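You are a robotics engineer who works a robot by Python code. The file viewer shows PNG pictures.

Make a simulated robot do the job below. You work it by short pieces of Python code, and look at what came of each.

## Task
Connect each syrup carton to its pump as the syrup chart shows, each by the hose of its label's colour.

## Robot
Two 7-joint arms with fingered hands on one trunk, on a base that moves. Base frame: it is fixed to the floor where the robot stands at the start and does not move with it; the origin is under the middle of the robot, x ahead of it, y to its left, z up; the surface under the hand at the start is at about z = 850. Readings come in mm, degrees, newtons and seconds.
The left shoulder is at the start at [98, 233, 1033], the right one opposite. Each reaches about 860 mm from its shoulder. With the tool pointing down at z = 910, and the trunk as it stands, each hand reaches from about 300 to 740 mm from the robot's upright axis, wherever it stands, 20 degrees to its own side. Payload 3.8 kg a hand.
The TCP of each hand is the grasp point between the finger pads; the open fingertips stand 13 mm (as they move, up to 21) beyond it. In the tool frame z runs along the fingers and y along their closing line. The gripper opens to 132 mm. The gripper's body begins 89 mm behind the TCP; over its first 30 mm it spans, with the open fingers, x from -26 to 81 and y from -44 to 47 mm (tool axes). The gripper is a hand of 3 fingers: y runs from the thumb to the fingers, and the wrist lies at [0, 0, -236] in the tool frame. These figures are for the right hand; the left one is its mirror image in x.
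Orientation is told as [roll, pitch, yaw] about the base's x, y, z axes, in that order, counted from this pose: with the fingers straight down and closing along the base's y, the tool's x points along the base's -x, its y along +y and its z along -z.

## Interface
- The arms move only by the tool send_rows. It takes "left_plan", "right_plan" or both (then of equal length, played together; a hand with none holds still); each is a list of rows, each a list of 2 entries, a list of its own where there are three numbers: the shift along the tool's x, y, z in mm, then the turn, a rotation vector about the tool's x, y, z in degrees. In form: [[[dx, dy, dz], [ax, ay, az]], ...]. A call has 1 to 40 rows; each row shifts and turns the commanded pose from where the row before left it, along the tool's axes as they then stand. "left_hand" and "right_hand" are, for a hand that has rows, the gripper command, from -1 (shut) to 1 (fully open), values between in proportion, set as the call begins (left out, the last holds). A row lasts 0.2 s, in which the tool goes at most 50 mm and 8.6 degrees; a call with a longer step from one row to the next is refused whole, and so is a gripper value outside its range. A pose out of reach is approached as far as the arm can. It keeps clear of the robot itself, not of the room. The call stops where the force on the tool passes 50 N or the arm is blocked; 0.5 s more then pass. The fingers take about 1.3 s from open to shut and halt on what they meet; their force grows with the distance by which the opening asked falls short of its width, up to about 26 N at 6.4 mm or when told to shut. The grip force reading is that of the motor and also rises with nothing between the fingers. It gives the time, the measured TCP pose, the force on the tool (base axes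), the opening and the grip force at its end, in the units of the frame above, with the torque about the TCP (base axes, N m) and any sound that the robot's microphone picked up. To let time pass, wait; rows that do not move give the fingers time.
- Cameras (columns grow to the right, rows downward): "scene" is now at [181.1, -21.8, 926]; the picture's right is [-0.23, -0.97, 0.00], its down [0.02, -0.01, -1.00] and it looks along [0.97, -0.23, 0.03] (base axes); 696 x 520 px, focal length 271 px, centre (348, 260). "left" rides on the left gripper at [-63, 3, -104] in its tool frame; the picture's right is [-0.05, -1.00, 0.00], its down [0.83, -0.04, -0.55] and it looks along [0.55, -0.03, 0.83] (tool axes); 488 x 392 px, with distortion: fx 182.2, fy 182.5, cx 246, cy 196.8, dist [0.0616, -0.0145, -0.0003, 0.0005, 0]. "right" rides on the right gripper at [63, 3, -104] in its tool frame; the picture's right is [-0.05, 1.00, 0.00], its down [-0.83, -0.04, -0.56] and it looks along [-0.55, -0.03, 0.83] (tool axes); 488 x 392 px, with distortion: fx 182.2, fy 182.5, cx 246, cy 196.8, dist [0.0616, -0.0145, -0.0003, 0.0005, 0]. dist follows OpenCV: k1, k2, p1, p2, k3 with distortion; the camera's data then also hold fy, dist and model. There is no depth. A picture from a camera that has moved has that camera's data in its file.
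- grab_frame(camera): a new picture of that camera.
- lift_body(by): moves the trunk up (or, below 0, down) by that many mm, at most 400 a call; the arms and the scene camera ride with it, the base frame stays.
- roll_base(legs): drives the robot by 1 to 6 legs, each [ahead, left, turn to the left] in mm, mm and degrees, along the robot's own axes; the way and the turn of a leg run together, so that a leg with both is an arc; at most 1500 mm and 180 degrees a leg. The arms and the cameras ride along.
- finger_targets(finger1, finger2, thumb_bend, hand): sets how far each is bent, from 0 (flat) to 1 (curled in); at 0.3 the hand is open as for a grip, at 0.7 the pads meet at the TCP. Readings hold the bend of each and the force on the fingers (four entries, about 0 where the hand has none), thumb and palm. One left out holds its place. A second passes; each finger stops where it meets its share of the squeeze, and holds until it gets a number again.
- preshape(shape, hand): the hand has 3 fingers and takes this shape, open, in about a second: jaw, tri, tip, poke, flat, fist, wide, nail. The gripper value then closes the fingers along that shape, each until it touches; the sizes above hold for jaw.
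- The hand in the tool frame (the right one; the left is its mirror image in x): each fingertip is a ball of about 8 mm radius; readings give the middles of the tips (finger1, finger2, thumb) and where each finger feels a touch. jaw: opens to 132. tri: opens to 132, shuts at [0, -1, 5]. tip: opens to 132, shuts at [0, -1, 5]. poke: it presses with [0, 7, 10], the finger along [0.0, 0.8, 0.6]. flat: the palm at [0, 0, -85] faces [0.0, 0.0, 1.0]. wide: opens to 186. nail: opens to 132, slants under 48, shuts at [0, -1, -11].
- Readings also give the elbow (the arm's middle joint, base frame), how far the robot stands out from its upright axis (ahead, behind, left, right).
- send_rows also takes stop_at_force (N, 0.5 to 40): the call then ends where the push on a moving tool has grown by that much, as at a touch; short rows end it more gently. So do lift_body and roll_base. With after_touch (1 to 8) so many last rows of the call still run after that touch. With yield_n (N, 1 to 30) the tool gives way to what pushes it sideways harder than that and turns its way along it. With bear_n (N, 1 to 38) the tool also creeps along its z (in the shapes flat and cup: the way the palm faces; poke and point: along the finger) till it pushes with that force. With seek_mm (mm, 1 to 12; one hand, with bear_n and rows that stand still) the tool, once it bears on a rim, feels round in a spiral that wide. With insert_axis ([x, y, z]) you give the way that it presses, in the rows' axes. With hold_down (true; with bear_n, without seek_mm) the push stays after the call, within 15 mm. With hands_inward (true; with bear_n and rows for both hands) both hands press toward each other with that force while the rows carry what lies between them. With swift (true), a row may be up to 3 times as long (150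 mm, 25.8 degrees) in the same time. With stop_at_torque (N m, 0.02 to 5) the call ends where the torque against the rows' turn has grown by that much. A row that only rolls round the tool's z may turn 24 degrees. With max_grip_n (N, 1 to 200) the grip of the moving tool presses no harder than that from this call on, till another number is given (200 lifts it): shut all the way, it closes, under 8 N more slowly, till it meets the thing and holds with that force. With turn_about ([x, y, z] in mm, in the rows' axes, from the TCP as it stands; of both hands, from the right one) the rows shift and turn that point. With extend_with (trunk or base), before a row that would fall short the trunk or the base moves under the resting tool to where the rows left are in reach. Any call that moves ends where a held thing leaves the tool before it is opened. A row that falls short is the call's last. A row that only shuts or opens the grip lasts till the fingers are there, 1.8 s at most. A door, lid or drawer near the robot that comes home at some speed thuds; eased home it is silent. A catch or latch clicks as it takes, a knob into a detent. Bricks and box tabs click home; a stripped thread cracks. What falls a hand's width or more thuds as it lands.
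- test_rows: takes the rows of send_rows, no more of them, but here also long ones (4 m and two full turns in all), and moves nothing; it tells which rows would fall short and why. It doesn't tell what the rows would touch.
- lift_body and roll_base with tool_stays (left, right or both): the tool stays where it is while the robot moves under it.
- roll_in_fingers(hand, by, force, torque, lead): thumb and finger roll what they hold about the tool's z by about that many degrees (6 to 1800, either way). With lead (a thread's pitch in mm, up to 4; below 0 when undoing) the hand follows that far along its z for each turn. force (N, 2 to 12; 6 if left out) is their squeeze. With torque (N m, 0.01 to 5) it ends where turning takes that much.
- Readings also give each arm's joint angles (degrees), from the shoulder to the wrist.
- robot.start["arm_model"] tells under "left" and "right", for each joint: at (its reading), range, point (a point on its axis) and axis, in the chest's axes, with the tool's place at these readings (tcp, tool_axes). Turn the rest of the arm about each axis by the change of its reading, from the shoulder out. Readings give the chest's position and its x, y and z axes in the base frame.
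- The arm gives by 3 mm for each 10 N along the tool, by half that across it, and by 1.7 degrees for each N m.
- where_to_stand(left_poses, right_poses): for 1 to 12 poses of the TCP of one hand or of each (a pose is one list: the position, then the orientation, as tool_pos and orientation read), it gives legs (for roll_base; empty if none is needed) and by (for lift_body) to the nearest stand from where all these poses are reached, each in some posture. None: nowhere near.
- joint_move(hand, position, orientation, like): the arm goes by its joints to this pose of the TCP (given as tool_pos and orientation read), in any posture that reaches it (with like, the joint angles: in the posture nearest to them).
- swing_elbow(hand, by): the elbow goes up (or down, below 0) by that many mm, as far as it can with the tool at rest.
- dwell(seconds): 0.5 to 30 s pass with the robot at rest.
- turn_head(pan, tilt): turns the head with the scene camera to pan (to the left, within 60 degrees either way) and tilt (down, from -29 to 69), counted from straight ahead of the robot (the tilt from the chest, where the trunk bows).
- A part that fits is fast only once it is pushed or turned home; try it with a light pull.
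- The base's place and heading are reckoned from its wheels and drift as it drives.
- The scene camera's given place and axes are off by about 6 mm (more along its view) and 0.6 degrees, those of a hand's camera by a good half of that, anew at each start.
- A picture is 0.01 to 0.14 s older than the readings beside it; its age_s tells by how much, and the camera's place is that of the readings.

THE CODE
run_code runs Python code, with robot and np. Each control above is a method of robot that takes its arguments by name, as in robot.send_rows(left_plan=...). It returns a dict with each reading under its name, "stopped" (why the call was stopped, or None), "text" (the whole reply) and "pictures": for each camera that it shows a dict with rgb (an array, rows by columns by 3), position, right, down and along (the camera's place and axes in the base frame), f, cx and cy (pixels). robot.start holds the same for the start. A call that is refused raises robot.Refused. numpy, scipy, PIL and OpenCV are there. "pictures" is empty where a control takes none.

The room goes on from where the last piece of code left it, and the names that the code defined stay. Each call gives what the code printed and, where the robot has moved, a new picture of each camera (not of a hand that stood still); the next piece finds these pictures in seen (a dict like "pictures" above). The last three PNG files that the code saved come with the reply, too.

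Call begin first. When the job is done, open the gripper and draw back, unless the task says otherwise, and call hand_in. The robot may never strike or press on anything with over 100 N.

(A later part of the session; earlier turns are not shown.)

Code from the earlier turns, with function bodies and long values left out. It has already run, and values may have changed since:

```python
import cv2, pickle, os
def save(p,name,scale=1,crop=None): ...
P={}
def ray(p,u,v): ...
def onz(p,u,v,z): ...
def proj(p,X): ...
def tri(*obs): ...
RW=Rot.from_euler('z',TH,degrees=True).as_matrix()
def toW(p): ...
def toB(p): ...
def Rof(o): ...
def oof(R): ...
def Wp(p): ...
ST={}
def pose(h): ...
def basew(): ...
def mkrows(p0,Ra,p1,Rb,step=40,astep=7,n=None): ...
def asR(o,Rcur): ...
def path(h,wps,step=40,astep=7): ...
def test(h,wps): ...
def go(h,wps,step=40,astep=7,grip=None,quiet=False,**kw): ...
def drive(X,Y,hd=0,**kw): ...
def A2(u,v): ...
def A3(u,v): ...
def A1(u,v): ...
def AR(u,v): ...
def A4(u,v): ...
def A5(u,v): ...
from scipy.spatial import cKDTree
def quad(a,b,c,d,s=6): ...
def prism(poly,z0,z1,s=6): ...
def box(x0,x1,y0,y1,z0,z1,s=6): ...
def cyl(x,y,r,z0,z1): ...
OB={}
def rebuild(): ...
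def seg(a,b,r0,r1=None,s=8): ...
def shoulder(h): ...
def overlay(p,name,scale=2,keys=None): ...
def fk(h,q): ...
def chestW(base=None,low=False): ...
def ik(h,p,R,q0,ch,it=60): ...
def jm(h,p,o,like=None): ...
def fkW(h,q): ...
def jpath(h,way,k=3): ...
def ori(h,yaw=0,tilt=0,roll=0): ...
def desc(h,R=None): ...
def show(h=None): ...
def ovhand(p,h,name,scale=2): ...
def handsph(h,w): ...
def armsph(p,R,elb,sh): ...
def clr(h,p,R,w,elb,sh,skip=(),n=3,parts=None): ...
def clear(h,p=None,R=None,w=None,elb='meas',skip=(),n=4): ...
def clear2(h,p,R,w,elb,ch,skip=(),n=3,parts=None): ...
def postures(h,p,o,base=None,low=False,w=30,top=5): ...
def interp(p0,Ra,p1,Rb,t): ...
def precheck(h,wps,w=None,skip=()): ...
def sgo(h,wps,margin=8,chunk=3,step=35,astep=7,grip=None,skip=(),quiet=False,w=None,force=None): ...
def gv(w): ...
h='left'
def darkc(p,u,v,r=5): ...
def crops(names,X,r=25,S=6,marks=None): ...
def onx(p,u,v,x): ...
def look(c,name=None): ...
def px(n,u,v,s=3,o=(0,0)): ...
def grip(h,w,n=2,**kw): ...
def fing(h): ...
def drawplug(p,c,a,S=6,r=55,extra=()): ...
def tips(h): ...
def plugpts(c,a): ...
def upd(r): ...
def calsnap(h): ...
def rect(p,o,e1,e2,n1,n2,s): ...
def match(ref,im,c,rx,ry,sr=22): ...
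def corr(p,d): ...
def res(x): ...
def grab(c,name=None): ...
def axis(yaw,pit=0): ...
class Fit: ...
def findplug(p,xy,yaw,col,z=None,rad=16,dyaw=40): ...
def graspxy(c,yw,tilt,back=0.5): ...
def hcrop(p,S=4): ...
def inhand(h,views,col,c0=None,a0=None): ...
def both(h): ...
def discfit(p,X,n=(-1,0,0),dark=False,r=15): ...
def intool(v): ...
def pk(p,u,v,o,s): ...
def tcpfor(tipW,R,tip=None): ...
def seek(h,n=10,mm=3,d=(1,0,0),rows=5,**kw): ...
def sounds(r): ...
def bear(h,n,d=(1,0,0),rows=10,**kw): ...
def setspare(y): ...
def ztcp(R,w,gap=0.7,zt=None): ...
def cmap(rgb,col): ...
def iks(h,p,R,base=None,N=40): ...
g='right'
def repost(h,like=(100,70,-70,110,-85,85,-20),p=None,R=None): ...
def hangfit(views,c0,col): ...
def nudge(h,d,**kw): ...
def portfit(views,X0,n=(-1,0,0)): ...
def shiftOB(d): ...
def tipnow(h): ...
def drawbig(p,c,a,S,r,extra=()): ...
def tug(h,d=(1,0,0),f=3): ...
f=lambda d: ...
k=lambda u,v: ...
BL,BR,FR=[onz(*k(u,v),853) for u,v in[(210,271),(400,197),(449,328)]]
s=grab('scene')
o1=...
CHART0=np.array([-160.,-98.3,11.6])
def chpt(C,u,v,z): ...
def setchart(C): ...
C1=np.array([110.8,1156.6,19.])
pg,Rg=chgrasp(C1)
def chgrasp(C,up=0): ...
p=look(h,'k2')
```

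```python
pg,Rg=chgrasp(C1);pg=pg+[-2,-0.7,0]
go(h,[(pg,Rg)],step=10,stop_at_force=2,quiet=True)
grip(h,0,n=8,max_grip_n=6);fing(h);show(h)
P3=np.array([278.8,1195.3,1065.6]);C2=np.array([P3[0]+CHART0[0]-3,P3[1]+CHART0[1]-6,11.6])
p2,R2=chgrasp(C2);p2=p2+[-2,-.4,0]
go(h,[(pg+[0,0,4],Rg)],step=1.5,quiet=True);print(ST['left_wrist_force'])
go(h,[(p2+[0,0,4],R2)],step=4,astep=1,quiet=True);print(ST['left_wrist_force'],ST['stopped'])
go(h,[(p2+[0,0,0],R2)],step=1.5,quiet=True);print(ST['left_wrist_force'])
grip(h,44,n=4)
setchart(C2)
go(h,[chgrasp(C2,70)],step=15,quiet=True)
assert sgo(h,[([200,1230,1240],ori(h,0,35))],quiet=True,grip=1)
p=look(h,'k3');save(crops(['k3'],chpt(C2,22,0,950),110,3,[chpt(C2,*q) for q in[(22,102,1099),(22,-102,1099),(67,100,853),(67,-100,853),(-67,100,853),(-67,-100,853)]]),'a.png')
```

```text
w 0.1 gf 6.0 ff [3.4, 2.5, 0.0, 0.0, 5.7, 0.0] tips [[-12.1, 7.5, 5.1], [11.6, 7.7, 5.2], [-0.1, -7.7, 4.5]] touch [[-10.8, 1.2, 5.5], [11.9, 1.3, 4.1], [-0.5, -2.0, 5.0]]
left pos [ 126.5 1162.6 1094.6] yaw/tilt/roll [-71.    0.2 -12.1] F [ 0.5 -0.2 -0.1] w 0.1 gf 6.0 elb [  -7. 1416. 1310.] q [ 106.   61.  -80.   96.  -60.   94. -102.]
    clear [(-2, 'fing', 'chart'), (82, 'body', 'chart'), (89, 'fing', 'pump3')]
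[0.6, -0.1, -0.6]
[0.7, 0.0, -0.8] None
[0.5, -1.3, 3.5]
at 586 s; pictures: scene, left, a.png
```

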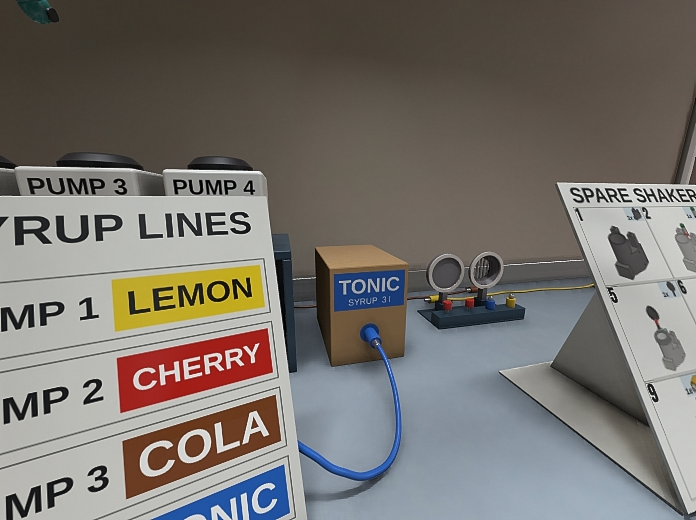

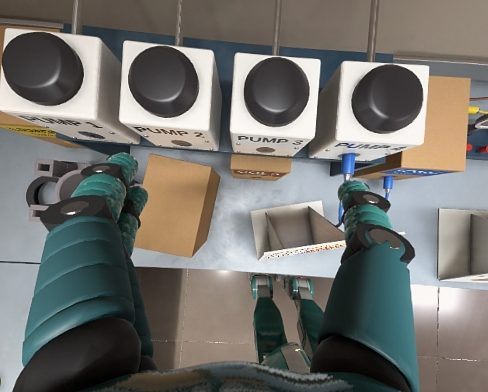

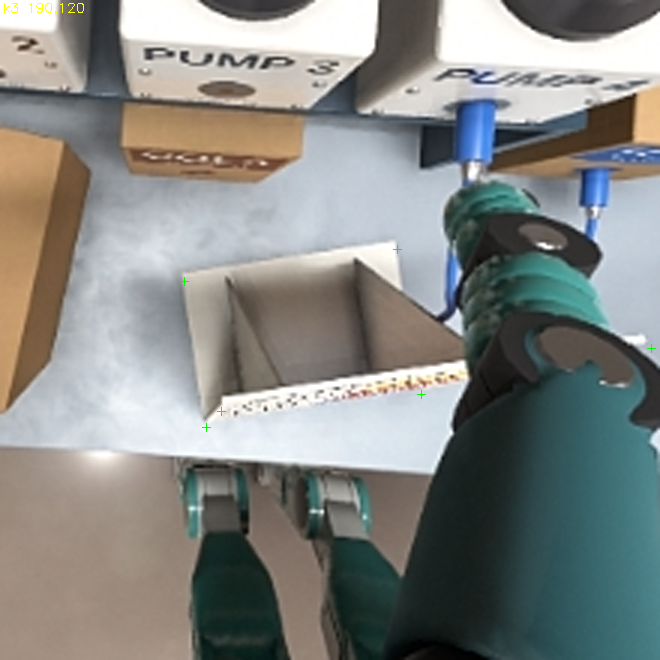

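```python
C2=C2+[5,0,0];setchart(C2)
go(h,[([170,1260,1290],ori(h,0,45))],quiet=True)
drive(-250,1310,0)
upd(robot.turn_head(pan=20,tilt=25))
assert sgo(h,[([330,1640,1240],ori(h,0,40)),([480,1660,1130],ori(h,0,45))])
p=look(h,'m1')
assert sgo(h,[([470,1760,1110],ori(h,10,45))],quiet=True)
p=look(h,'m2')
assert sgo(h,[([490,1570,1160],ori(h,0,45))],quiet=True)
p=look(h,'m3')
save(np.vstack([cv2.resize(P[n]['rgb'][70:250,70:420],None,fx=3,fy=3,interpolation=cv2.INTER_CUBIC) for n in('m1','m2','m3')]),'a.png')
```

```text
base [-250.6 1314.    -0.1] None
left pos [ 480.1 1660.2 1129.4] yaw/tilt/roll [-0.  44.9  0.1] F [-0.3  0.5  0.8] w 130.6 gf 0.1 elb [  24. 1735. 1276.] q [100.  63. -85.  63. -93.  50. -64.]
    clear [(75, 'fing', 'wall'), (96, 'fing', 'shelf'), (98, 'fing', 'pump1')]
at 602 s; pictures: scene, right, left, a.png
```

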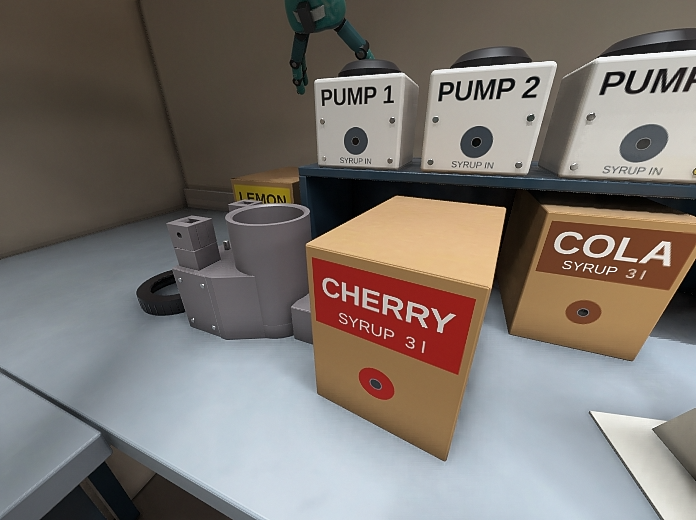

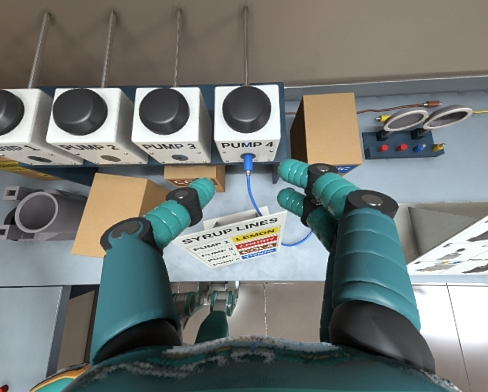

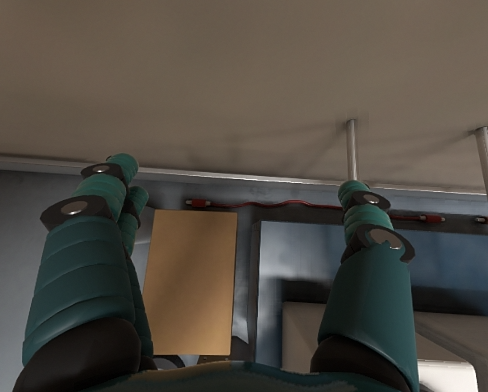

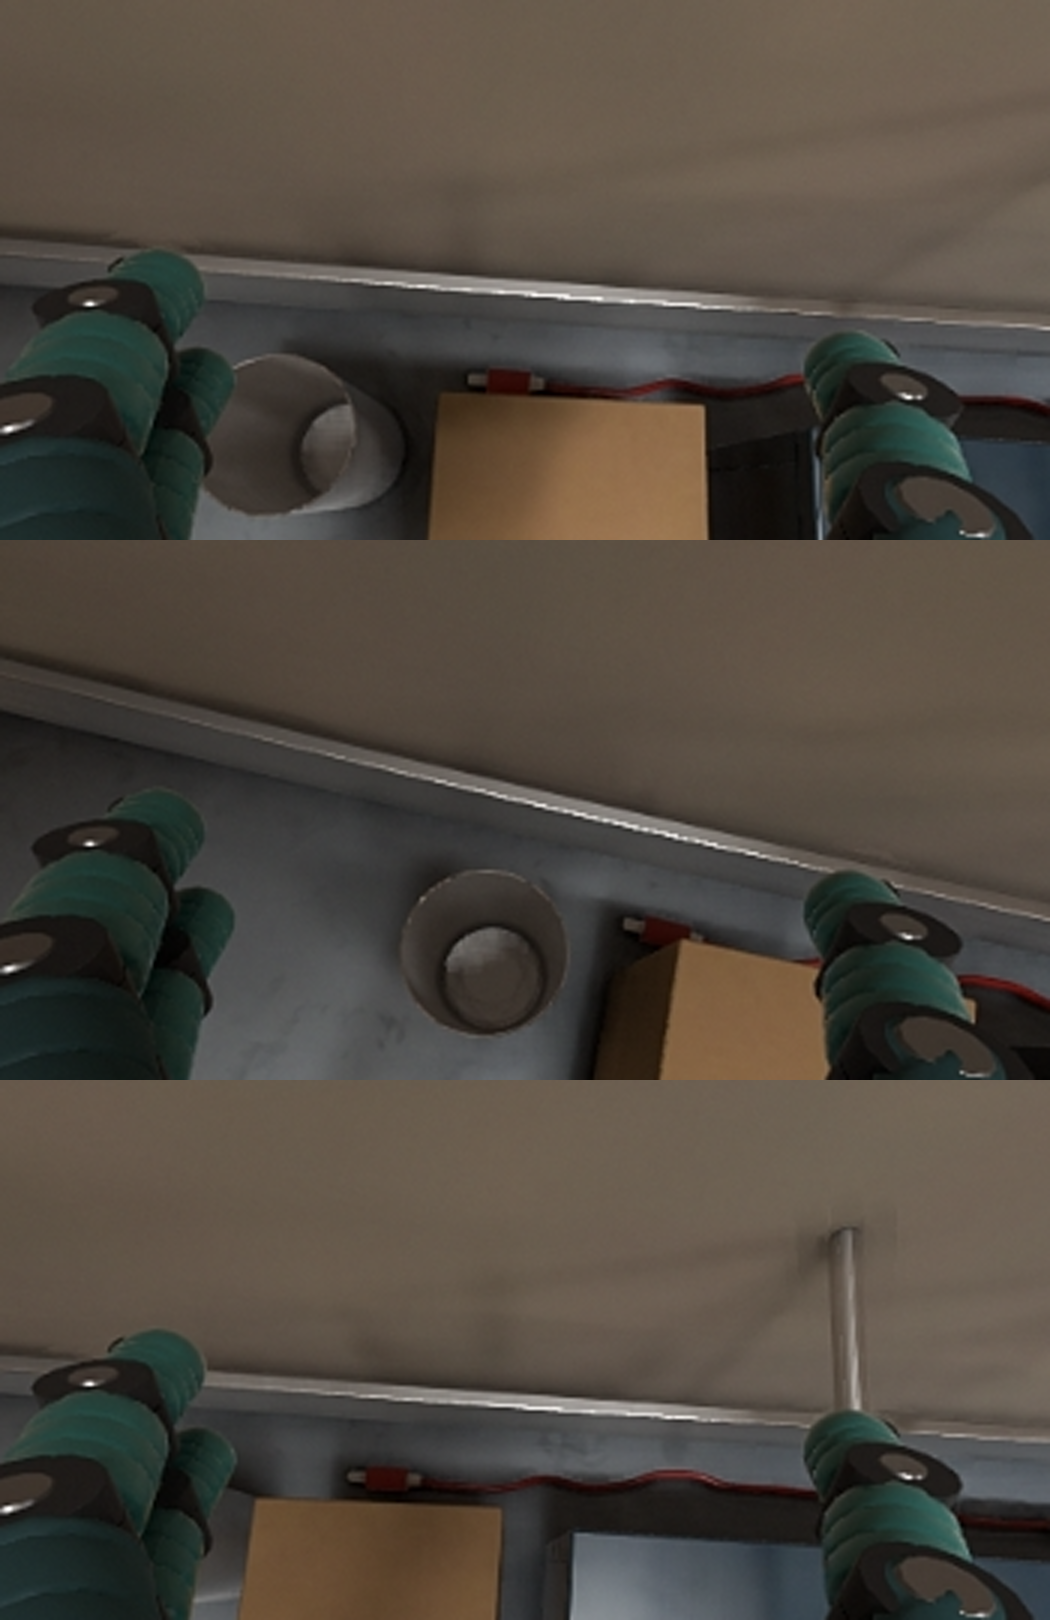

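```python
m=lambda i,u,v:px('m%d'%i,u,v-540*(i-1),3,(70,70))
print('lemon BL',tri(m(1,441,394),m(2,682,939),m(3,256,1499)),'BR',tri(m(1,705,405),m(3,501,1509)))
print('shelf BL',tri(m(1,814,431),m(3,574,1533)))
print('plug',tri(m(1,509,380),m(3,388,1478),m(2,663,932)),'tip',onz(*m(3,347,1476),860))
print('cable',[onz(*m(3,u,v),854).round() for u,v in[(450,1486),(490,1486),(520,1482),(550,1478),(600,1486),(640,1481),(680,1475),(720,1479),(760,1491),(800,1493)]])
print('lip foot',[onz(*q,851).round() for q in(m(1,400,312),m(2,400,800),m(1,700,337))],'cup',tri(m(1,277,435),m(2,485,952)))
for z in(900,910,920): print(z,'lip top front',onz(*m(1,570,297),z),onz(*m(2,560,809),z),'back',onz(*m(1,570,285),z),onz(*m(2,563,796),z))
print('pipe end',ray(*m(3,846,1236)), onz(*m(3,846,1236),1103))
assert sgo(h,[([500,1660,1150],ori(h,0,60))],quiet=True,grip=-1)
p0,R=pose(h)
r=go(h,[([545,1660,1150],None)],step=10,stop_at_force=2,quiet=True)
if not r['stopped']: r=go(h,[([590,1660,1150],None)],step=1.5,stop_at_force=2,quiet=True)
p0,R=pose(h);print(r['stopped'],p0,tips(h),ST.get('left_touch'),ST['left_wrist_force'])
go(h,[(p0+[-50,0,0],None)],step=15)
```

```text
lemon BL (array([ 492.8, 1693.8, 1004.7]), [1.2, 1.1, 1.4]) BR (array([ 492.6, 1576. , 1009.7]), [1.0, 1.0])
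shelf BL (array([ 480.6, 1542.8, 1034.5]), [0.7, 0.7])
plug (array([ 530. , 1665.7,  856.1]), [2.0, 1.7, 0.9]) tip [ 527.7 1696.   860. ]
cable [array([ 525., 1619.,  854.]), array([ 526., 1588.,  854.]), array([ 531., 1565.,  854.]), array([ 535., 1541.,  854.]), array([ 531., 1502.,  854.]), array([ 536., 1470.,  854.]), array([ 543., 1439.,  854.]), array([ 541., 1407.,  854.]), array([ 534., 1376.,  854.]), array([ 534., 1345.,  854.])]
lip foot [array([ 580., 1748.,  851.]), array([ 585., 1869.,  851.]), array([ 573., 1522.,  851.])] cup (array([ 474.8, 1775.2,  970.2]), [0.4, 0.4])
900 lip top front [ 581.  1626.3  900. ] [ 583.7 1754.6  900. ] back [ 589.5 1626.6  900. ] [ 592.8 1754.5  900. ]
910 lip top front [ 577.3 1627.3  910. ] [ 579.4 1754.7  910. ] back [ 585.5 1627.6  910. ] [ 588.1 1754.6  910. ]
920 lip top front [ 573.6 1628.3  920. ] [ 575.1 1754.8  920. ] back [ 581.5 1628.5  920. ] [ 583.5 1754.7  920. ]
pipe end [ 0.5 -0.5 -0.7] [ 583.5 1458.6 1103. ]
stopped in row 21 (left hand): the force on the tool changed by as much as was asked; the commanded pose now lies on the row's line, as far along as the tool got [ 572.1 1658.9 1150.8] [[ 581.3 1661.6 1159.1]
 [ 570.5 1661.  1138.1]
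 [ 574.6 1652.8 1149.5]] None [-0.4, 0.1, -0.2]
left pos [ 520.3 1659.6 1158.9] yaw/tilt/roll [ 0.  59.9 -0.1] F [-0.   0.2  0.2] w 0.0 gf 5.8 elb [  27. 1736. 1272.] q [  99.   63.  -87.   63. -105.   35.  -54.]
    clear [(37, 'fing', 'wall'), (106, 'cam', 'wall'), (126, 'body', 'wall')]
at 613 s; pictures: scene, left
```

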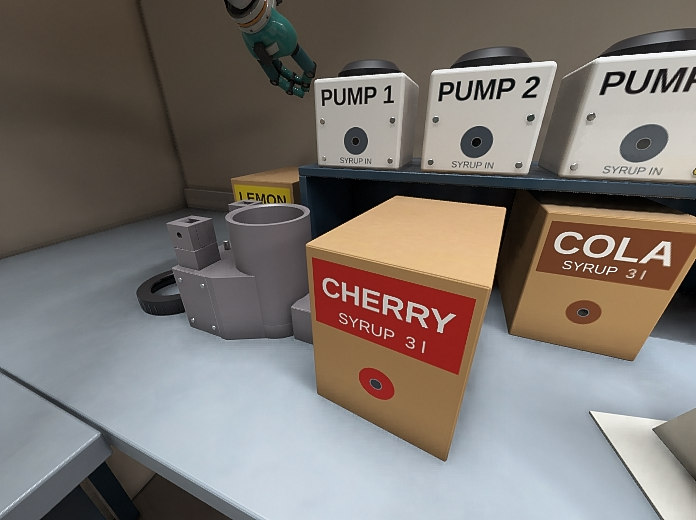

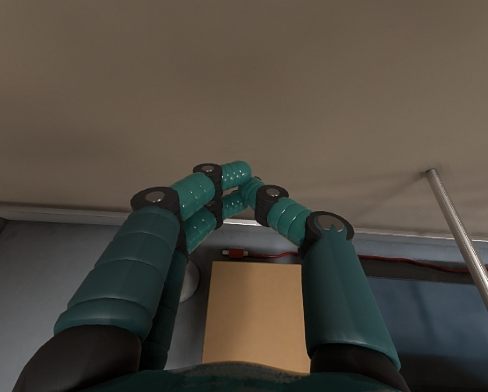

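```python
s=grab('scene','s8')
P3n,_=portfit([s,grab(g)],[285,1188,1065]);
shiftOB(np.r_[(P3n-P3)[:2],0]*0+[7,-7,0]);C2=C2+[7,-7,0]
OB['wall']=np.vstack([quad((590.5,-200,854),(590.5,2170,854),(590.5,2170,1600),(590.5,-200,1600),10),quad((590.5,1400,854),(590.5,1850,854),(590.5,1850,1150),(590.5,1400,1150),3)])
OB['lip']=np.vstack([box(579,590,0,2170,851,908,8),box(579,590,1400,1850,851,908,3)])
OB['lemon']=box(313,493,1575,1694,851,1002,3);OB['shelf']=np.vstack([box(284,480,969,1544,851,1031),box(440,480,1400,1544,851,1031,3)])
OB['glass']=cyl(475,1776,38,851,972)
rebuild()
KD=cKDTree(np.vstack([OB[k] for k in('wall','lip','lemon','shelf','glass','pipe1','pump1')]))
from functools import lru_cache
@lru_cache(None)
def hs(h,w): return np.vstack(list(handsph(h,w).values()))
def fastclr(h,p,R,w):
    S=hs(h,w);return (KD.query(S[:,:3]@R.T+p)[0]-S[:,3]).min()
cabY=np.array([1345,1376,1407,1439,1470,1502,1541,1565,1588,1619,1641,1666,1696]);cabX=np.array([534,534,541,543,536,531,535,531,526,525,528,529,528.])
def straddle(p,R,w):
    T=np.array([[-12,w/2+8,5],[12,w/2+8,5],[0,-w/2-8,4]])@R.T+p
    rad=np.where((T[:,1]>1648)&(T[:,1]<1684),9,4);d=T[:,0]-np.interp(T[:,1],cabY,cabX);sg=np.sign(T[0,0]-T[2,0])
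    return min((sg*d[:2]-rad[:2]).min(),-sg*d[2]-rad[2])-8
from scipy.optimize import differential_evolution as DE
for lo,hi in[(1490,1600),(1640,1695)]:
  for y0 in(90,-90):
    def cost(x):
        w=int(x[5]);R=ori(h,x[2],x[3],x[4]);p=np.array([x[0],x[1],ztcp(R,w,0)])
        c=min(fastclr(h,p+[0,0,dz],R,w) for dz in(0,45,90));return -min(c,straddle(p,R,w)+3)
    r=DE(cost,[(515,545),(lo,hi),(y0-60,y0+60),(-14,14),(-10,10),(6,50)],maxiter=25,popsize=10,seed=1,polish=False)
    x=r.x;R=ori(h,*x[2:5]);p=np.array([x[0],x[1],ztcp(R,int(x[5]),0)]);print(x,-round(r.fun,1),round(straddle(p,R,int(x[5])),1),clr(h,p,R,int(x[5]),None,None))
```

```text
port [ 277.6 1194.2 1064.9] [0.8, 0.8]
[ 534.  1531.6   41.9    6.5   -1.5   47.6] -0.0 -3.0 [(0, 'fing', 'lemon'), (0, 'fing', 'shelf'), (1, 'cam', 'wall')]
[ 530.  1541.5  -45.4    2.     5.4   34.1] -0.1 -2.6 [(0, 'body', 'shelf'), (0, 'fing', 'lip'), (1, 'fing', 'shelf')]
[ 530.3 1691.    51.8   -3.6   -3.5   31.9] -0.4 -3.4 [(0, 'fing', 'glass'), (1, 'body', 'lemon'), (1, 'cam', 'wall')]
[ 536.  1678.3 -144.3   -7.9   -6.9   36.7] -4.3 -5.0 [(-4, 'cam', 'lemon'), (-4, 'fing', 'lip'), (1, 'body', 'lemon')]
at 613 s; pictures: none, as the robot has not moved
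```

```python
Rg=ori(h,0,20)
assert sgo(h,[([420,1720,1100],ori(h,0,35)),([340,1735,1040],Rg),([338,1722,997],Rg)],quiet=True,margin=3)
p0=pose(h)[0];b=look(h)
r=go(h,[(p0+[0,-18,0],None)],step=1.5,stop_at_force=2,quiet=True);p1=pose(h)[0];print('touch',p1,r['stopped'])
r=bear(h,16,d=(0,-1,0),rows=6);p2=pose(h)[0];show(h);fing(h);print('went',p2-p1)
go(h,[(p0,None)],step=5,quiet=True);a=look(h)
save(np.hstack([b['rgb'],a['rgb']]),'a.png')
```

```text
touch [ 337.8 1721.   997.6] stopped in row 3 (left hand): the force on the tool changed by as much as was asked; the commanded pose now lies on the row's line, as far along as the tool got
[]
left pos [ 336.9 1707.6 1002.3] yaw/tilt/roll [ 0.1 20.2  0.5] F [-0.6 10.1  3.4] w 0.0 gf 6.2 elb [ -24. 1791. 1264.] q [ 94.  76. -90.  82. -84.  62. -64.]
    clear [(-4, 'fing', 'lemon'), (80, 'fing', 'cast'), (81, 'body', 'lemon')]
 w 0.0 gf 6.2 ff [0.0, 0.0, 0.0, 0.0, 17.3, 0.0] tips [[-11.9, 3.6, 5.4], [11.8, 4.2, 4.7], [0.6, -0.6, 1.2]] touch [None, None, [0.8, -9.2, -1.6]]
went [ -0.8 -13.4   4.7]
at 622 s; pictures: scene, left, a.png
```

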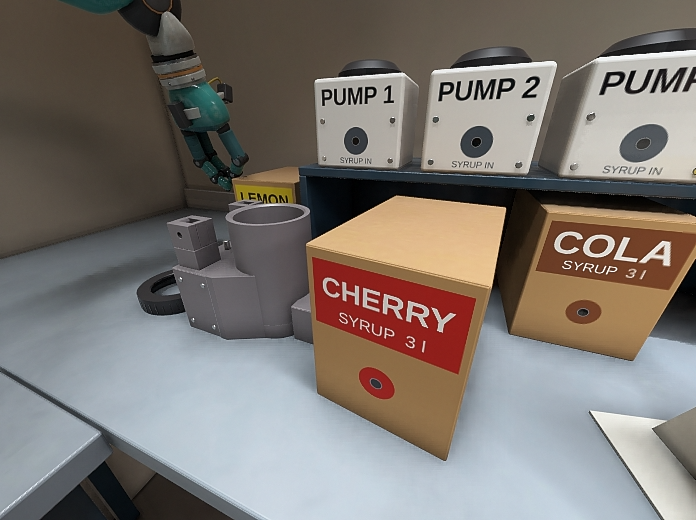

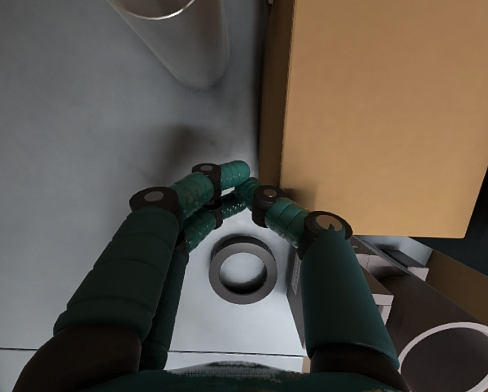

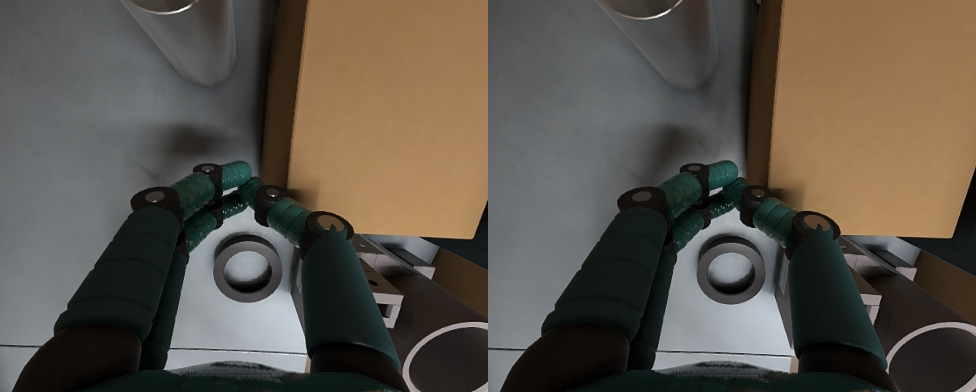

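```python
assert sgo(h,[([335,1740,1060],None),([300,1700,1200],ori(h,0,35)),([220,1560,1290],ori(h,0,45))],quiet=True,margin=0)
postures(h,[530,1540,866],ori(h,-60,0),(-175,1300,-30));
upd(robot.turn_head(pan=30,tilt=25))
drive(-260,1290,-30)
drive(-180,1300,-30)
assert sgo(h,[([200,1560,1250],ori(h,-10,30))])
```

```text
(27, 'fore', 'wall') [  94.   71. -130.   56.  -45.   58. -134.] [ 270. 1591. 1242.]
    (27, 'fore', 'wall') [  89.   74. -117.   57.  -54.   62. -131.] [ 267. 1606. 1229.]
    (27, 'fore', 'wall') [  80.   76.  -99.   57.  -66.   67. -128.] [ 263. 1621. 1209.]
    (27, 'fore', 'wall') [  69.   75.  -78.   57.  -78.   73. -125.] [ 257. 1633. 1183.]
    (27, 'fore', 'wall') [  60.   73.  -59.   56.  -89.   79. -125.] [ 253. 1639. 1156.]
base [-258.4 1286.   -30.4] None
base [-184.7 1293.5  -30.2] None
left pos [ 200.7 1558.1 1250.6] yaw/tilt/roll [-10.1  29.8   0.2] F [ 1.6  0.2 -0.1] w 0.0 gf 6.0 elb [  31. 1804. 1264.] q [126. 131. -58. 135. -61. 112. -34.]
    clear [(142, 'fing', 'pump1'), (211, 'upper', 'cherry'), (218, 'fing', 'pump2')]
at 638 s; pictures: scene, right, left
```

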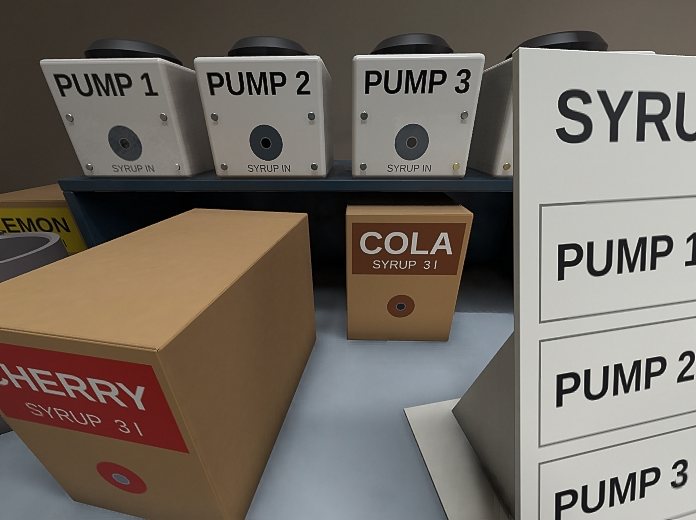

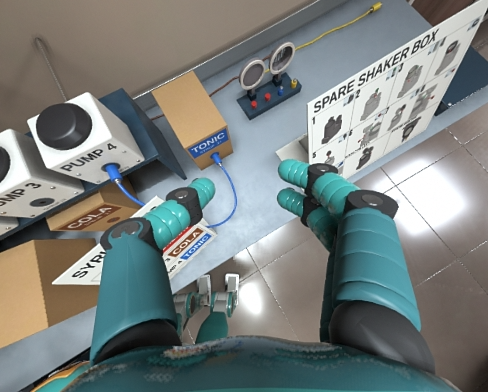

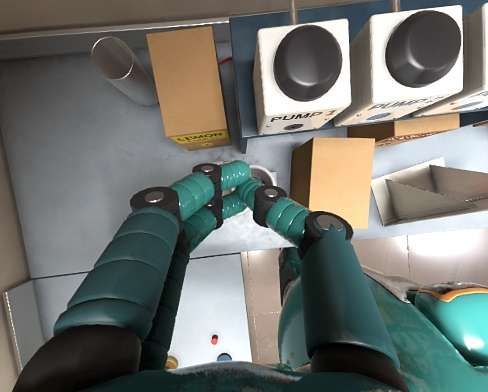

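```python
assert sgo(h,[([400,1620,1180],ori(h,-20,25)),([515,1590,1075],ori(h,-60,20))],grip=gv(70))
look(h,'m1')
assert sgo(h,[([520,1545,1065],ori(h,-90,5))],quiet=True,margin=4)
look(h,'m2');show(h)
Q=[[493,1575,1002],[480,1544,1031],[579,1560,908],[579,1560,851],[531,1565,854],[535,1541,854],[531,1502,854],[529,1666,860]]
save(np.hstack([crops([n],[520,1570,930],85,4,Q) for n in('m1','m2')]),'a.png')
```

```text
left pos [ 514.4 1589.  1077.3] yaw/tilt/roll [-59.7  20.1  -0.3] F [ 0.1  0.5 -0.4] w 69.7 gf 0.0 elb [ 180. 1713. 1293.] q [  98.  100.  -97.   67.  -56.   75. -136.]
    clear [(18, 'fing', 'wall'), (40, 'cam', 'wall'), (40, 'fing', 'shelf')]
left pos [ 519.7 1544.9 1064.2] yaw/tilt/roll [-90.2   5.   -0.1] F [ 0.2  0.5 -0.5] w 69.7 gf 0.0 elb [ 231. 1641. 1298.] q [ 104.   85. -103.   57.  -62.   87. -160.]
    clear [(4, 'fing', 'wall'), (21, 'fing', 'shelf'), (24, 'body', 'wall')]
at 646 s; pictures: scene, left, a.png
```

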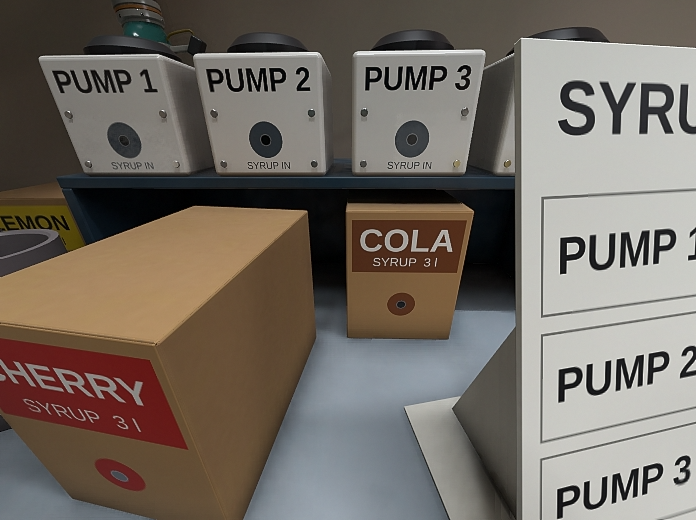

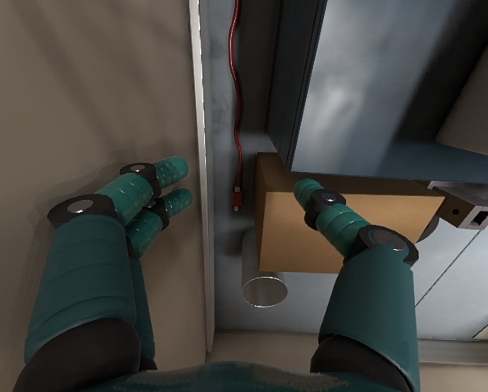

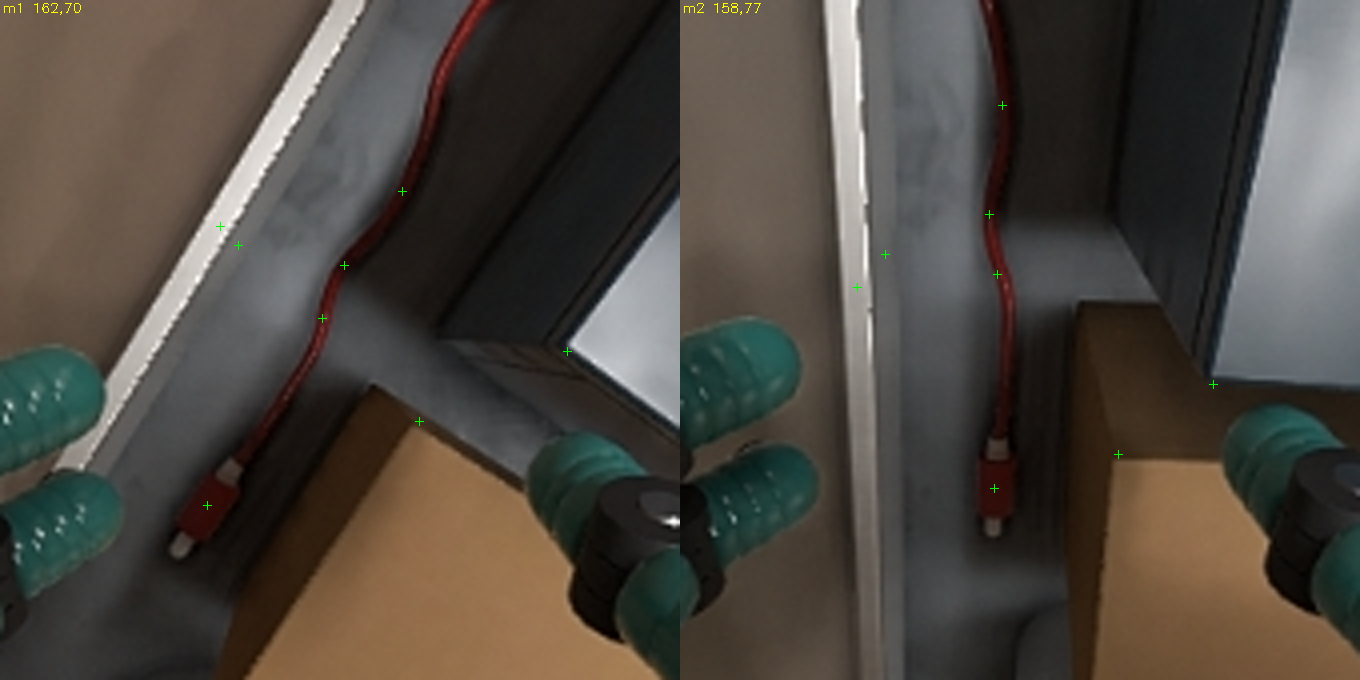

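```python
OB['lip']=OB['lip']+[-1,0,0];OB['wall']=OB['wall']+[-0.5,0,0];OB['lemon']=OB['lemon']+[1,1,0];OB['shelf']=OB['shelf']+[0,-1,0];rebuild()
KD=cKDTree(np.vstack([OB[k] for k in('wall','lip','lemon','shelf','glass','pipe1','pump1')]))
cabX=np.array([534,534,541,543,536,530,534,529,524.5,524.5,527,528,527.])
@lru_cache(None)
def hs2(h,w): S=handsph(h,w);return S['fing'],np.vstack([S['body'],S['cam']])
def fc(p,R,w): return [(KD.query(S[:,:3]@R.T+p)[0]-S[:,3]).min() for S in hs2(h,w)]
for ylo,yhi in[(-95,-70),(-70,-35),(35,70),(70,110)]:
    def cost(x):
        w=int(x[5]);R=ori(h,x[2],x[3],x[4]);p=np.array([x[0],x[1],ztcp(R,w,0)])
        a,b=fc(p,R,w);return -min(a,b-2,straddle(p,R,w)+3)+0.02*abs(x[3])+0.08*abs(x[4])
    r=DE(cost,[(515,545),(1500,1600),(ylo,yhi),(-14,14),(-8,8),(6,50)],maxiter=45,popsize=12,seed=2,polish=False)
    x=r.x;R=ori(h,*x[2:5]);w=int(x[5]);p=np.array([x[0],x[1],ztcp(R,w,0)]);print(x,np.round(fc(p,R,w),1),round(straddle(p,R,w),1),clr(h,p,R,w,None,None),[np.round(fc(p+[0,0,dz],R,0)) for dz in(25,60,100,140)])
```

```text
[ 515.9 1573.8  -74.2  -10.    -1.6   26.7] [-0.8  1.2] -3.9 [(-1, 'fing', 'lemon'), (-1, 'fing', 'lip'), (-1, 'fing', 'shelf')] [array([1., 1.]), array([1., 3.]), array([ 1., 19.]), array([ 7., 14.])]
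[ 528.  1573.3  -55.4   -6.3    7.4   12.5] [-0.8  1.2] -3.7 [(-1, 'fing', 'lip'), (0, 'fing', 'shelf'), (1, 'body', 'shelf')] [array([2., 2.]), array([2., 2.]), array([2., 5.]), array([8., 5.])]
[ 535.7 1523.1   46.1    1.4   -6.9   45. ] [-0.6  1.5] -3.4 [(-1, 'fing', 'shelf'), (0, 'fing', 'lemon'), (2, 'cam', 'wall')] [array([2., 2.]), array([2., 2.]), array([2., 2.]), array([8., 2.])]
[ 532.  1562.4   96.4   12.    -3.6    6.2] [-2.1  0.3] -4.6 [(-2, 'fing', 'lip'), (-2, 'fing', 'shelf'), (0, 'cam', 'lemon')] [array([-1.,  1.]), array([-1.,  2.]), array([-1., 18.]), array([ 5., 18.])]
at 646 s; pictures: none, as the robot has not moved
```

```python
Rs=ori(h,-74,-10,-1.6);ps=np.array([517,1573.5,ztcp(Rs,20,0)]);print(ps)
grip(h,0,n=5,max_grip_n=6)
print(precheck(h,[([517,1573.5,1060],Rs),(ps,Rs)],0))
assert sgo(h,[([517,1573.5,1060],Rs)],margin=2,quiet=True,step=15,astep=4)
for z in(1020,980,945,915,890):
    r=go(h,[([517,1573.5,z],Rs)],step=5,stop_at_force=3,quiet=True)
    print(z,pose(h)[0],np.array(ST['left_wrist_force'])@RW,ST['left_finger forces'],ST.get('left_touch'),clear(h,n=2),bool(r['stopped']))
    if r['stopped']: break
show(h)
```

```text
[ 517.  1573.5  868.4]
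([((15, 'fing', 'wall'), [106.0, 79.0, -109.0, 52.0, -70.0, 94.0, -144.0]), ((1, 'fing', 'shelf'), [85.0, 73.0, -110.0, 53.0, -65.0, 72.0, -142.0])], 0)
1020 [ 516.3 1571.9 1017.4] [ 0.2 -0.5  0.2] [0.0, 0.0, 0.1, 0.0, 0.0, 0.0] None [(11, 'fing', 'lemon'), (15, 'cam', 'pipe1')] False
980 [ 516.7 1573.6  980.8] [-0.2  0.3  1. ] [0.1, 0.1, 0.0, 0.0, 0.0, 0.1] None [(1, 'fing', 'shelf'), (3, 'fing', 'lemon')] False
945 [ 518.4 1575.6  944.8] [-0.2 -0.  -0.9] [0.0, 0.1, 0.0, 0.0, 0.1, 0.0] None [(1, 'fing', 'lemon'), (3, 'fing', 'shelf')] False
915 [ 517.4 1574.   918.4] [2.4 0.2 0.3] [0.0, 0.0, 0.1, 0.1, 0.0, 1.4] None [(2, 'fing', 'shelf'), (3, 'body', 'shelf')] True
left pos [ 517.4 1574.   918.4] yaw/tilt/roll [-73.9 -10.1  -2. ] F [2.4 0.2 0.3] w 0.2 gf 5.8 elb [ 258. 1611. 1237.] q [  89.   76. -106.   55.  -68.   78. -142.]
    clear [(2, 'fing', 'shelf'), (3, 'body', 'shelf'), (3, 'fing', 'lemon')]
STOPPED stopped in row 6 (left hand): the force on the tool changed by as much as was asked; the commanded pose now lies on the row's line, as far along as the tool got
at 662 s; pictures: scene, left
```

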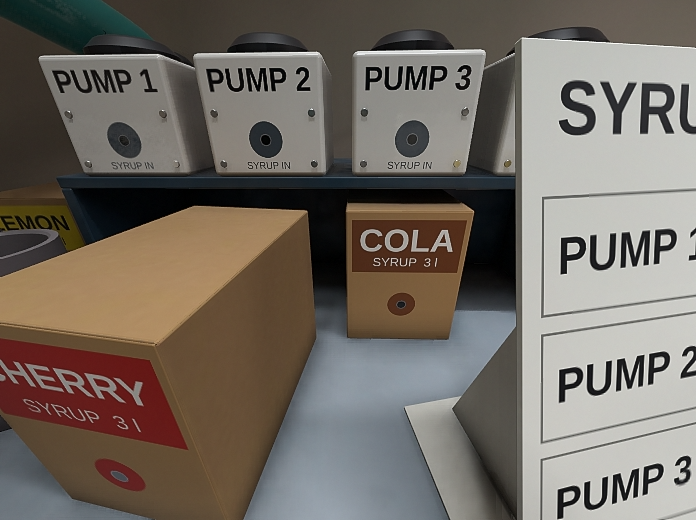

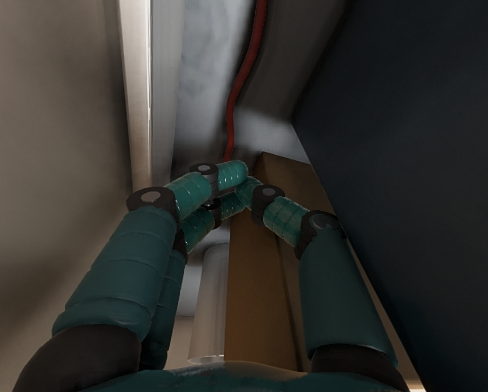

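```python
def Fw(h): return np.array(ST[h+'_wrist_force'])@RW
xy=np.array([520.5,1574.])
for z in(915,905,895,885,878):
    r=go(h,[([*xy,z],Rs)],step=3,stop_at_force=3,quiet=True)
    print(z,pose(h)[0],Fw(h),ST['left_finger forces'],ST.get('left_touch'),clear(h,n=2),bool(r['stopped']))
    if r['stopped']: break
save(grab(h)['rgb'][100:260,150:350],'a.png',3)
```

```text
915 [ 519.7 1573.   914.1] [-0.8  0.3  0.2] [0.0, 0.0, 0.0, 0.1, 0.0, 0.0] None [(1, 'fing', 'shelf'), (4, 'fing', 'lemon')] False
905 [ 518.6 1574.2  905.7] [ 0.4 -1.1  0.6] [0.1, 0.0, 0.1, 0.0, 0.0, 0.1] None [(2, 'fing', 'shelf'), (3, 'fing', 'lemon')] False
895 [ 523.  1573.6  896.2] [0.6 0.4 0.2] [0.1, 0.0, 0.0, 0.1, 0.1, 0.0] None [(3, 'fing', 'shelf'), (5, 'fing', 'lemon')] False
885 [ 519.5 1573.7  883.8] [-0.4 -0.3 -0.3] [0.0, 0.0, 0.1, 0.0, 0.0, 0.1] None [(2, 'fing', 'shelf'), (3, 'body', 'lemon')] False
878 [ 518.7 1574.1  877.6] [-0.8 -0.8 -0.9] [0.0, 0.1, 0.0, 0.1, 0.1, 0.0] None [(2, 'fing', 'shelf'), (3, 'body', 'lemon')] False
at 672 s; pictures: scene, left, a.png
```

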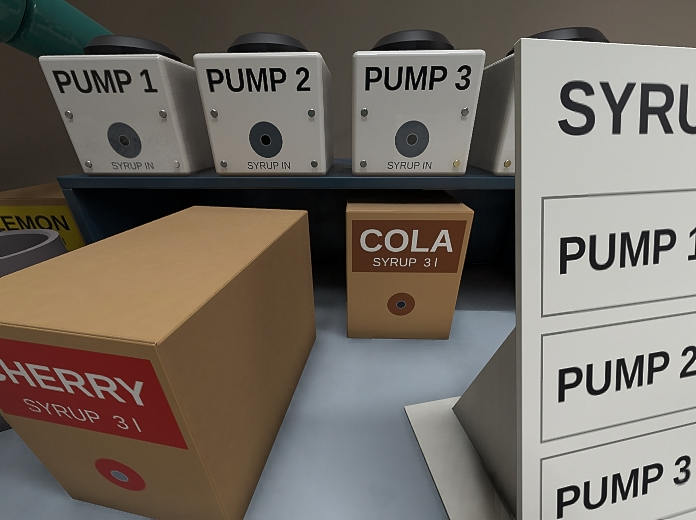

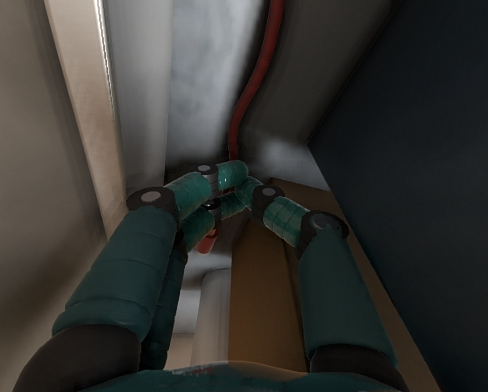

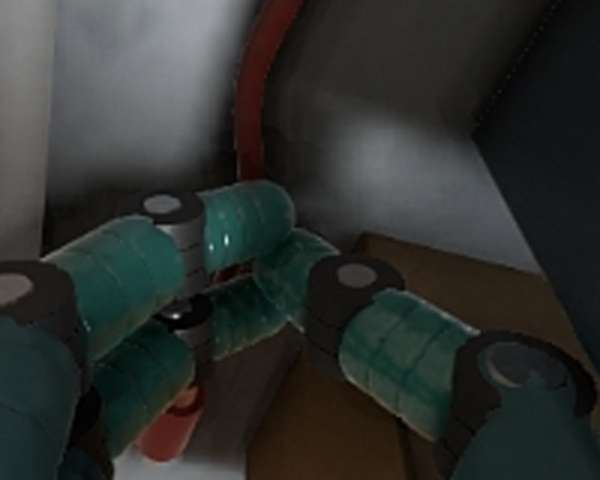

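```python
grip(h,24,n=4,max_grip_n=6);print(Fw(h));fing(h)
i1=grab(h)['rgb'][130:250,180:310]
r=go(h,[([519.5,1574,863],Rs)],step=1.5,stop_at_force=2.5,quiet=True);print(pose(h)[0],Fw(h),r['stopped']);fing(h);print(tips(h))
i2=grab(h)['rgb'][130:250,180:310]
save(np.clip(np.hstack([i1,i2])*1.6,0,255).astype(np.uint8),'a.png',4)
```

```text
[-7.  -0.5  2.6]
 w 20.9 gf 0.1 ff [22.2, 0.1, 0.1, 0.0, 19.6, 1.6] tips [[-12.5, 17.0, 5.2], [11.8, 20.1, 5.2], [0.2, -17.9, 3.4]] touch [[-14.1, 51.3, -35.5], None, [7.5, -21.6, 2.7]]
[ 514.6 1575.4  880.4] [-12.    0.8   3.2] stopped in row 3 (left hand): the force on the tool changed by as much as was asked; the commanded pose now lies on the row's line, as far along as the tool got
 w 32.0 gf 0.1 ff [25.2, 0.0, 0.0, 0.0, 4.1, 12.1] tips [[-11.9, 23.2, 6.1], [11.8, 20.1, 5.2], [-0.1, -33.9, 5.1]] touch [[-14.4, 54.3, -36.4], None, [-10.0, -50.2, -58.4]]
[[ 539.5 1571.   871.6]
 [ 530.6 1592.6  876.4]
 [ 481.5 1567.2  876.6]]
at 677 s; pictures: scene, left, a.png
```

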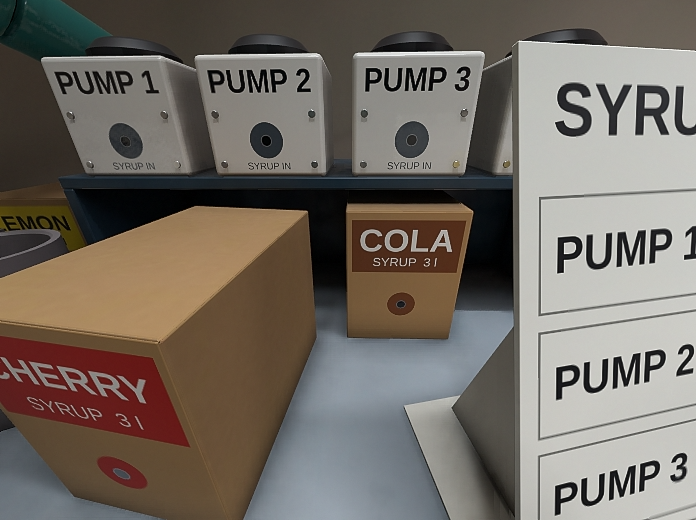

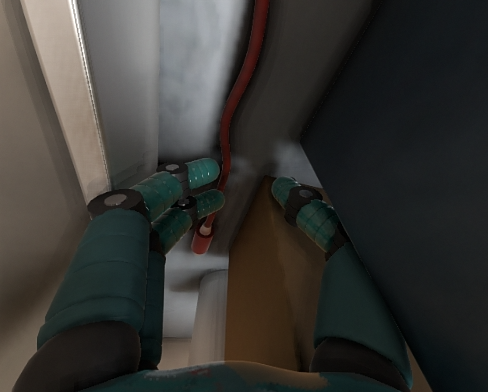

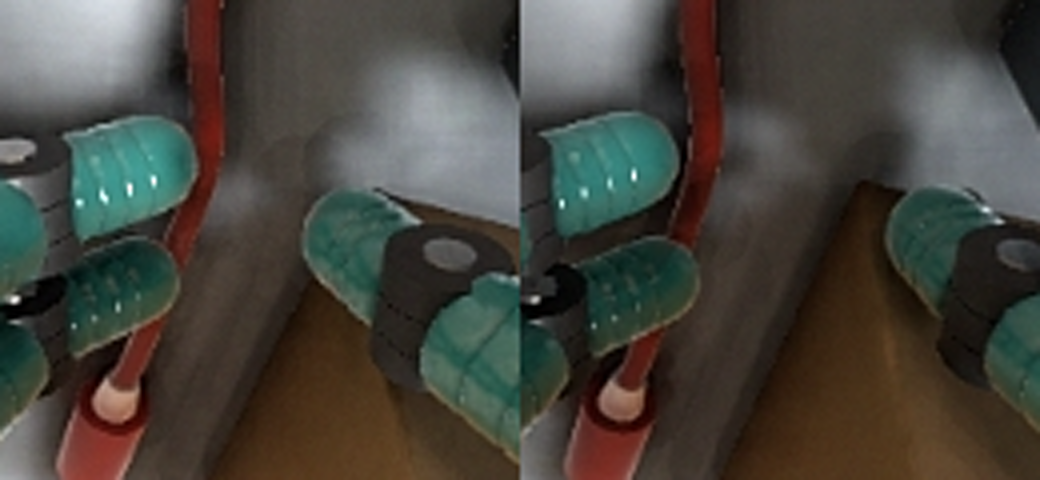

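```python
print(ST['left_bend'])
r=upd(robot.finger_targets(hand=h,finger1=0.685,finger2=0.645));print(pose(h)[0],Fw(h));fing(h)
r=go(h,[([521,1573.5,879],Rs)],step=2,quiet=True);print(pose(h)[0],Fw(h));fing(h)
r=upd(robot.finger_targets(hand=h,thumb_bend=0.685));print(pose(h)[0],Fw(h));fing(h);print(tips(h))
i1=grab(h)['rgb'][130:250,180:310]
save(np.clip(i1*1.6,0,255).astype(np.uint8),'a.png',4)
```

```text
[0.61, 0.63, 0.58]
[ 517.9 1574.5  880. ] [-9.  -0.5  3.1]
 w 29.1 gf 9.4 ff [8.5, 0.0, 0.1, 0.0, 9.2, 1.1] tips [[-11.9, 17.4, 3.5], [12.8, 17.3, 5.2], [0.3, -26.3, 4.9]] touch [[-13.9, 52.0, -35.2], None, [-9.9, -46.7, -60.5]]
[ 518.1 1574.8  879.2] [-14.8   3.1   5.9]
 w 28.2 gf 12.9 ff [11.4, 0.1, 0.0, 0.0, 14.7, 0.7] tips [[-11.2, 15.1, 4.2], [12.8, 17.3, 5.2], [0.3, -26.3, 4.9]] touch [[-14.3, 51.8, -33.9], None, [-8.6, -46.8, -61.8]]
[ 519.4 1574.2  879.6] [-11.8   3.2   7.5]
 w 27.2 gf 10.9 ff [9.1, 0.0, 0.1, 0.1, 12.1, 0.0] tips [[-11.4, 13.5, 2.4], [12.8, 17.3, 5.2], [0.3, -28.6, 4.7]] touch [[-13.4, 48.9, -33.4], None, [-8.3, -48.7, -60.4]]
[[ 535.2 1567.5  875. ]
 [ 532.2 1591.9  876.3]
 [ 491.5 1567.3  875.6]]
at 680 s; pictures: scene, left, a.png
```

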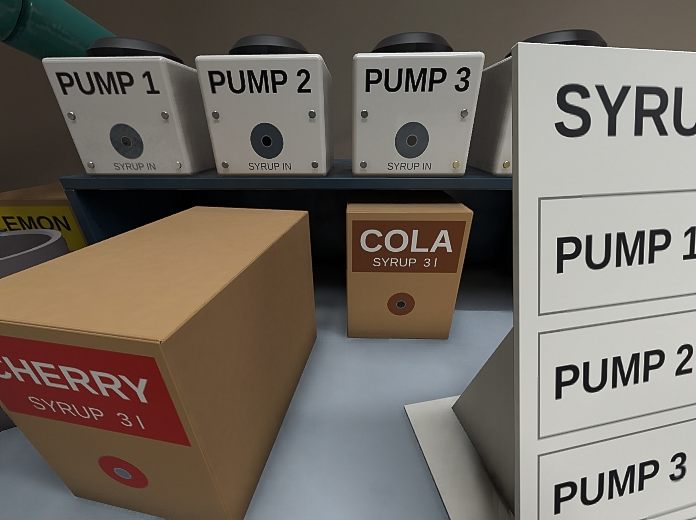

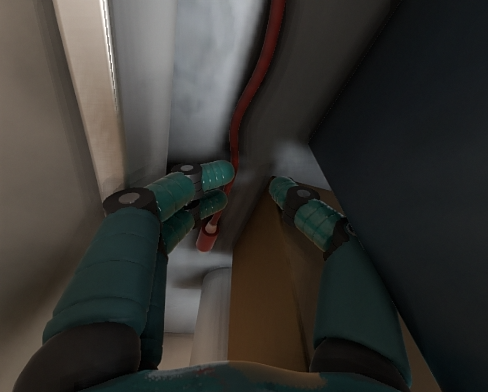

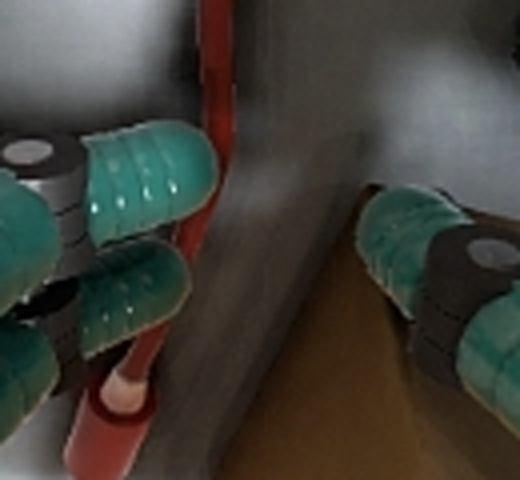

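```python
r=grip(h,0,n=1,max_grip_n=25);print(pose(h)[0],Fw(h));fing(h)
r=go(h,[([519,1574.5,879],Rs)],step=2,quiet=True);print(pose(h)[0],desc(h),Fw(h));fing(h);print(ST['left_bend'])
```

```text
[ 522.4 1573.2  877.4] [-0.2  0.3 -0.8]
 w 0.2 gf 18.6 ff [0.1, 0.0, 0.0, 0.0, 0.0, 0.0] tips [[-11.9, 4.7, 5.5], [12.2, 4.1, 6.4], [0.4, -7.1, 3.8]] touch None
[ 521.3 1575.2  879. ] [-74.3 -10.1  -1.4] [ 0.6  0.4 -0.2]
 w 0.2 gf 25.2 ff [0.0, 0.1, 0.0, 0.0, 0.1, 0.0] tips [[-11.8, -0.2, 3.3], [12.0, -0.4, 2.9], [0.1, -1.5, 1.3]] touch None
[0.73, 0.73, 0.74]
at 682 s; pictures: scene, left
```

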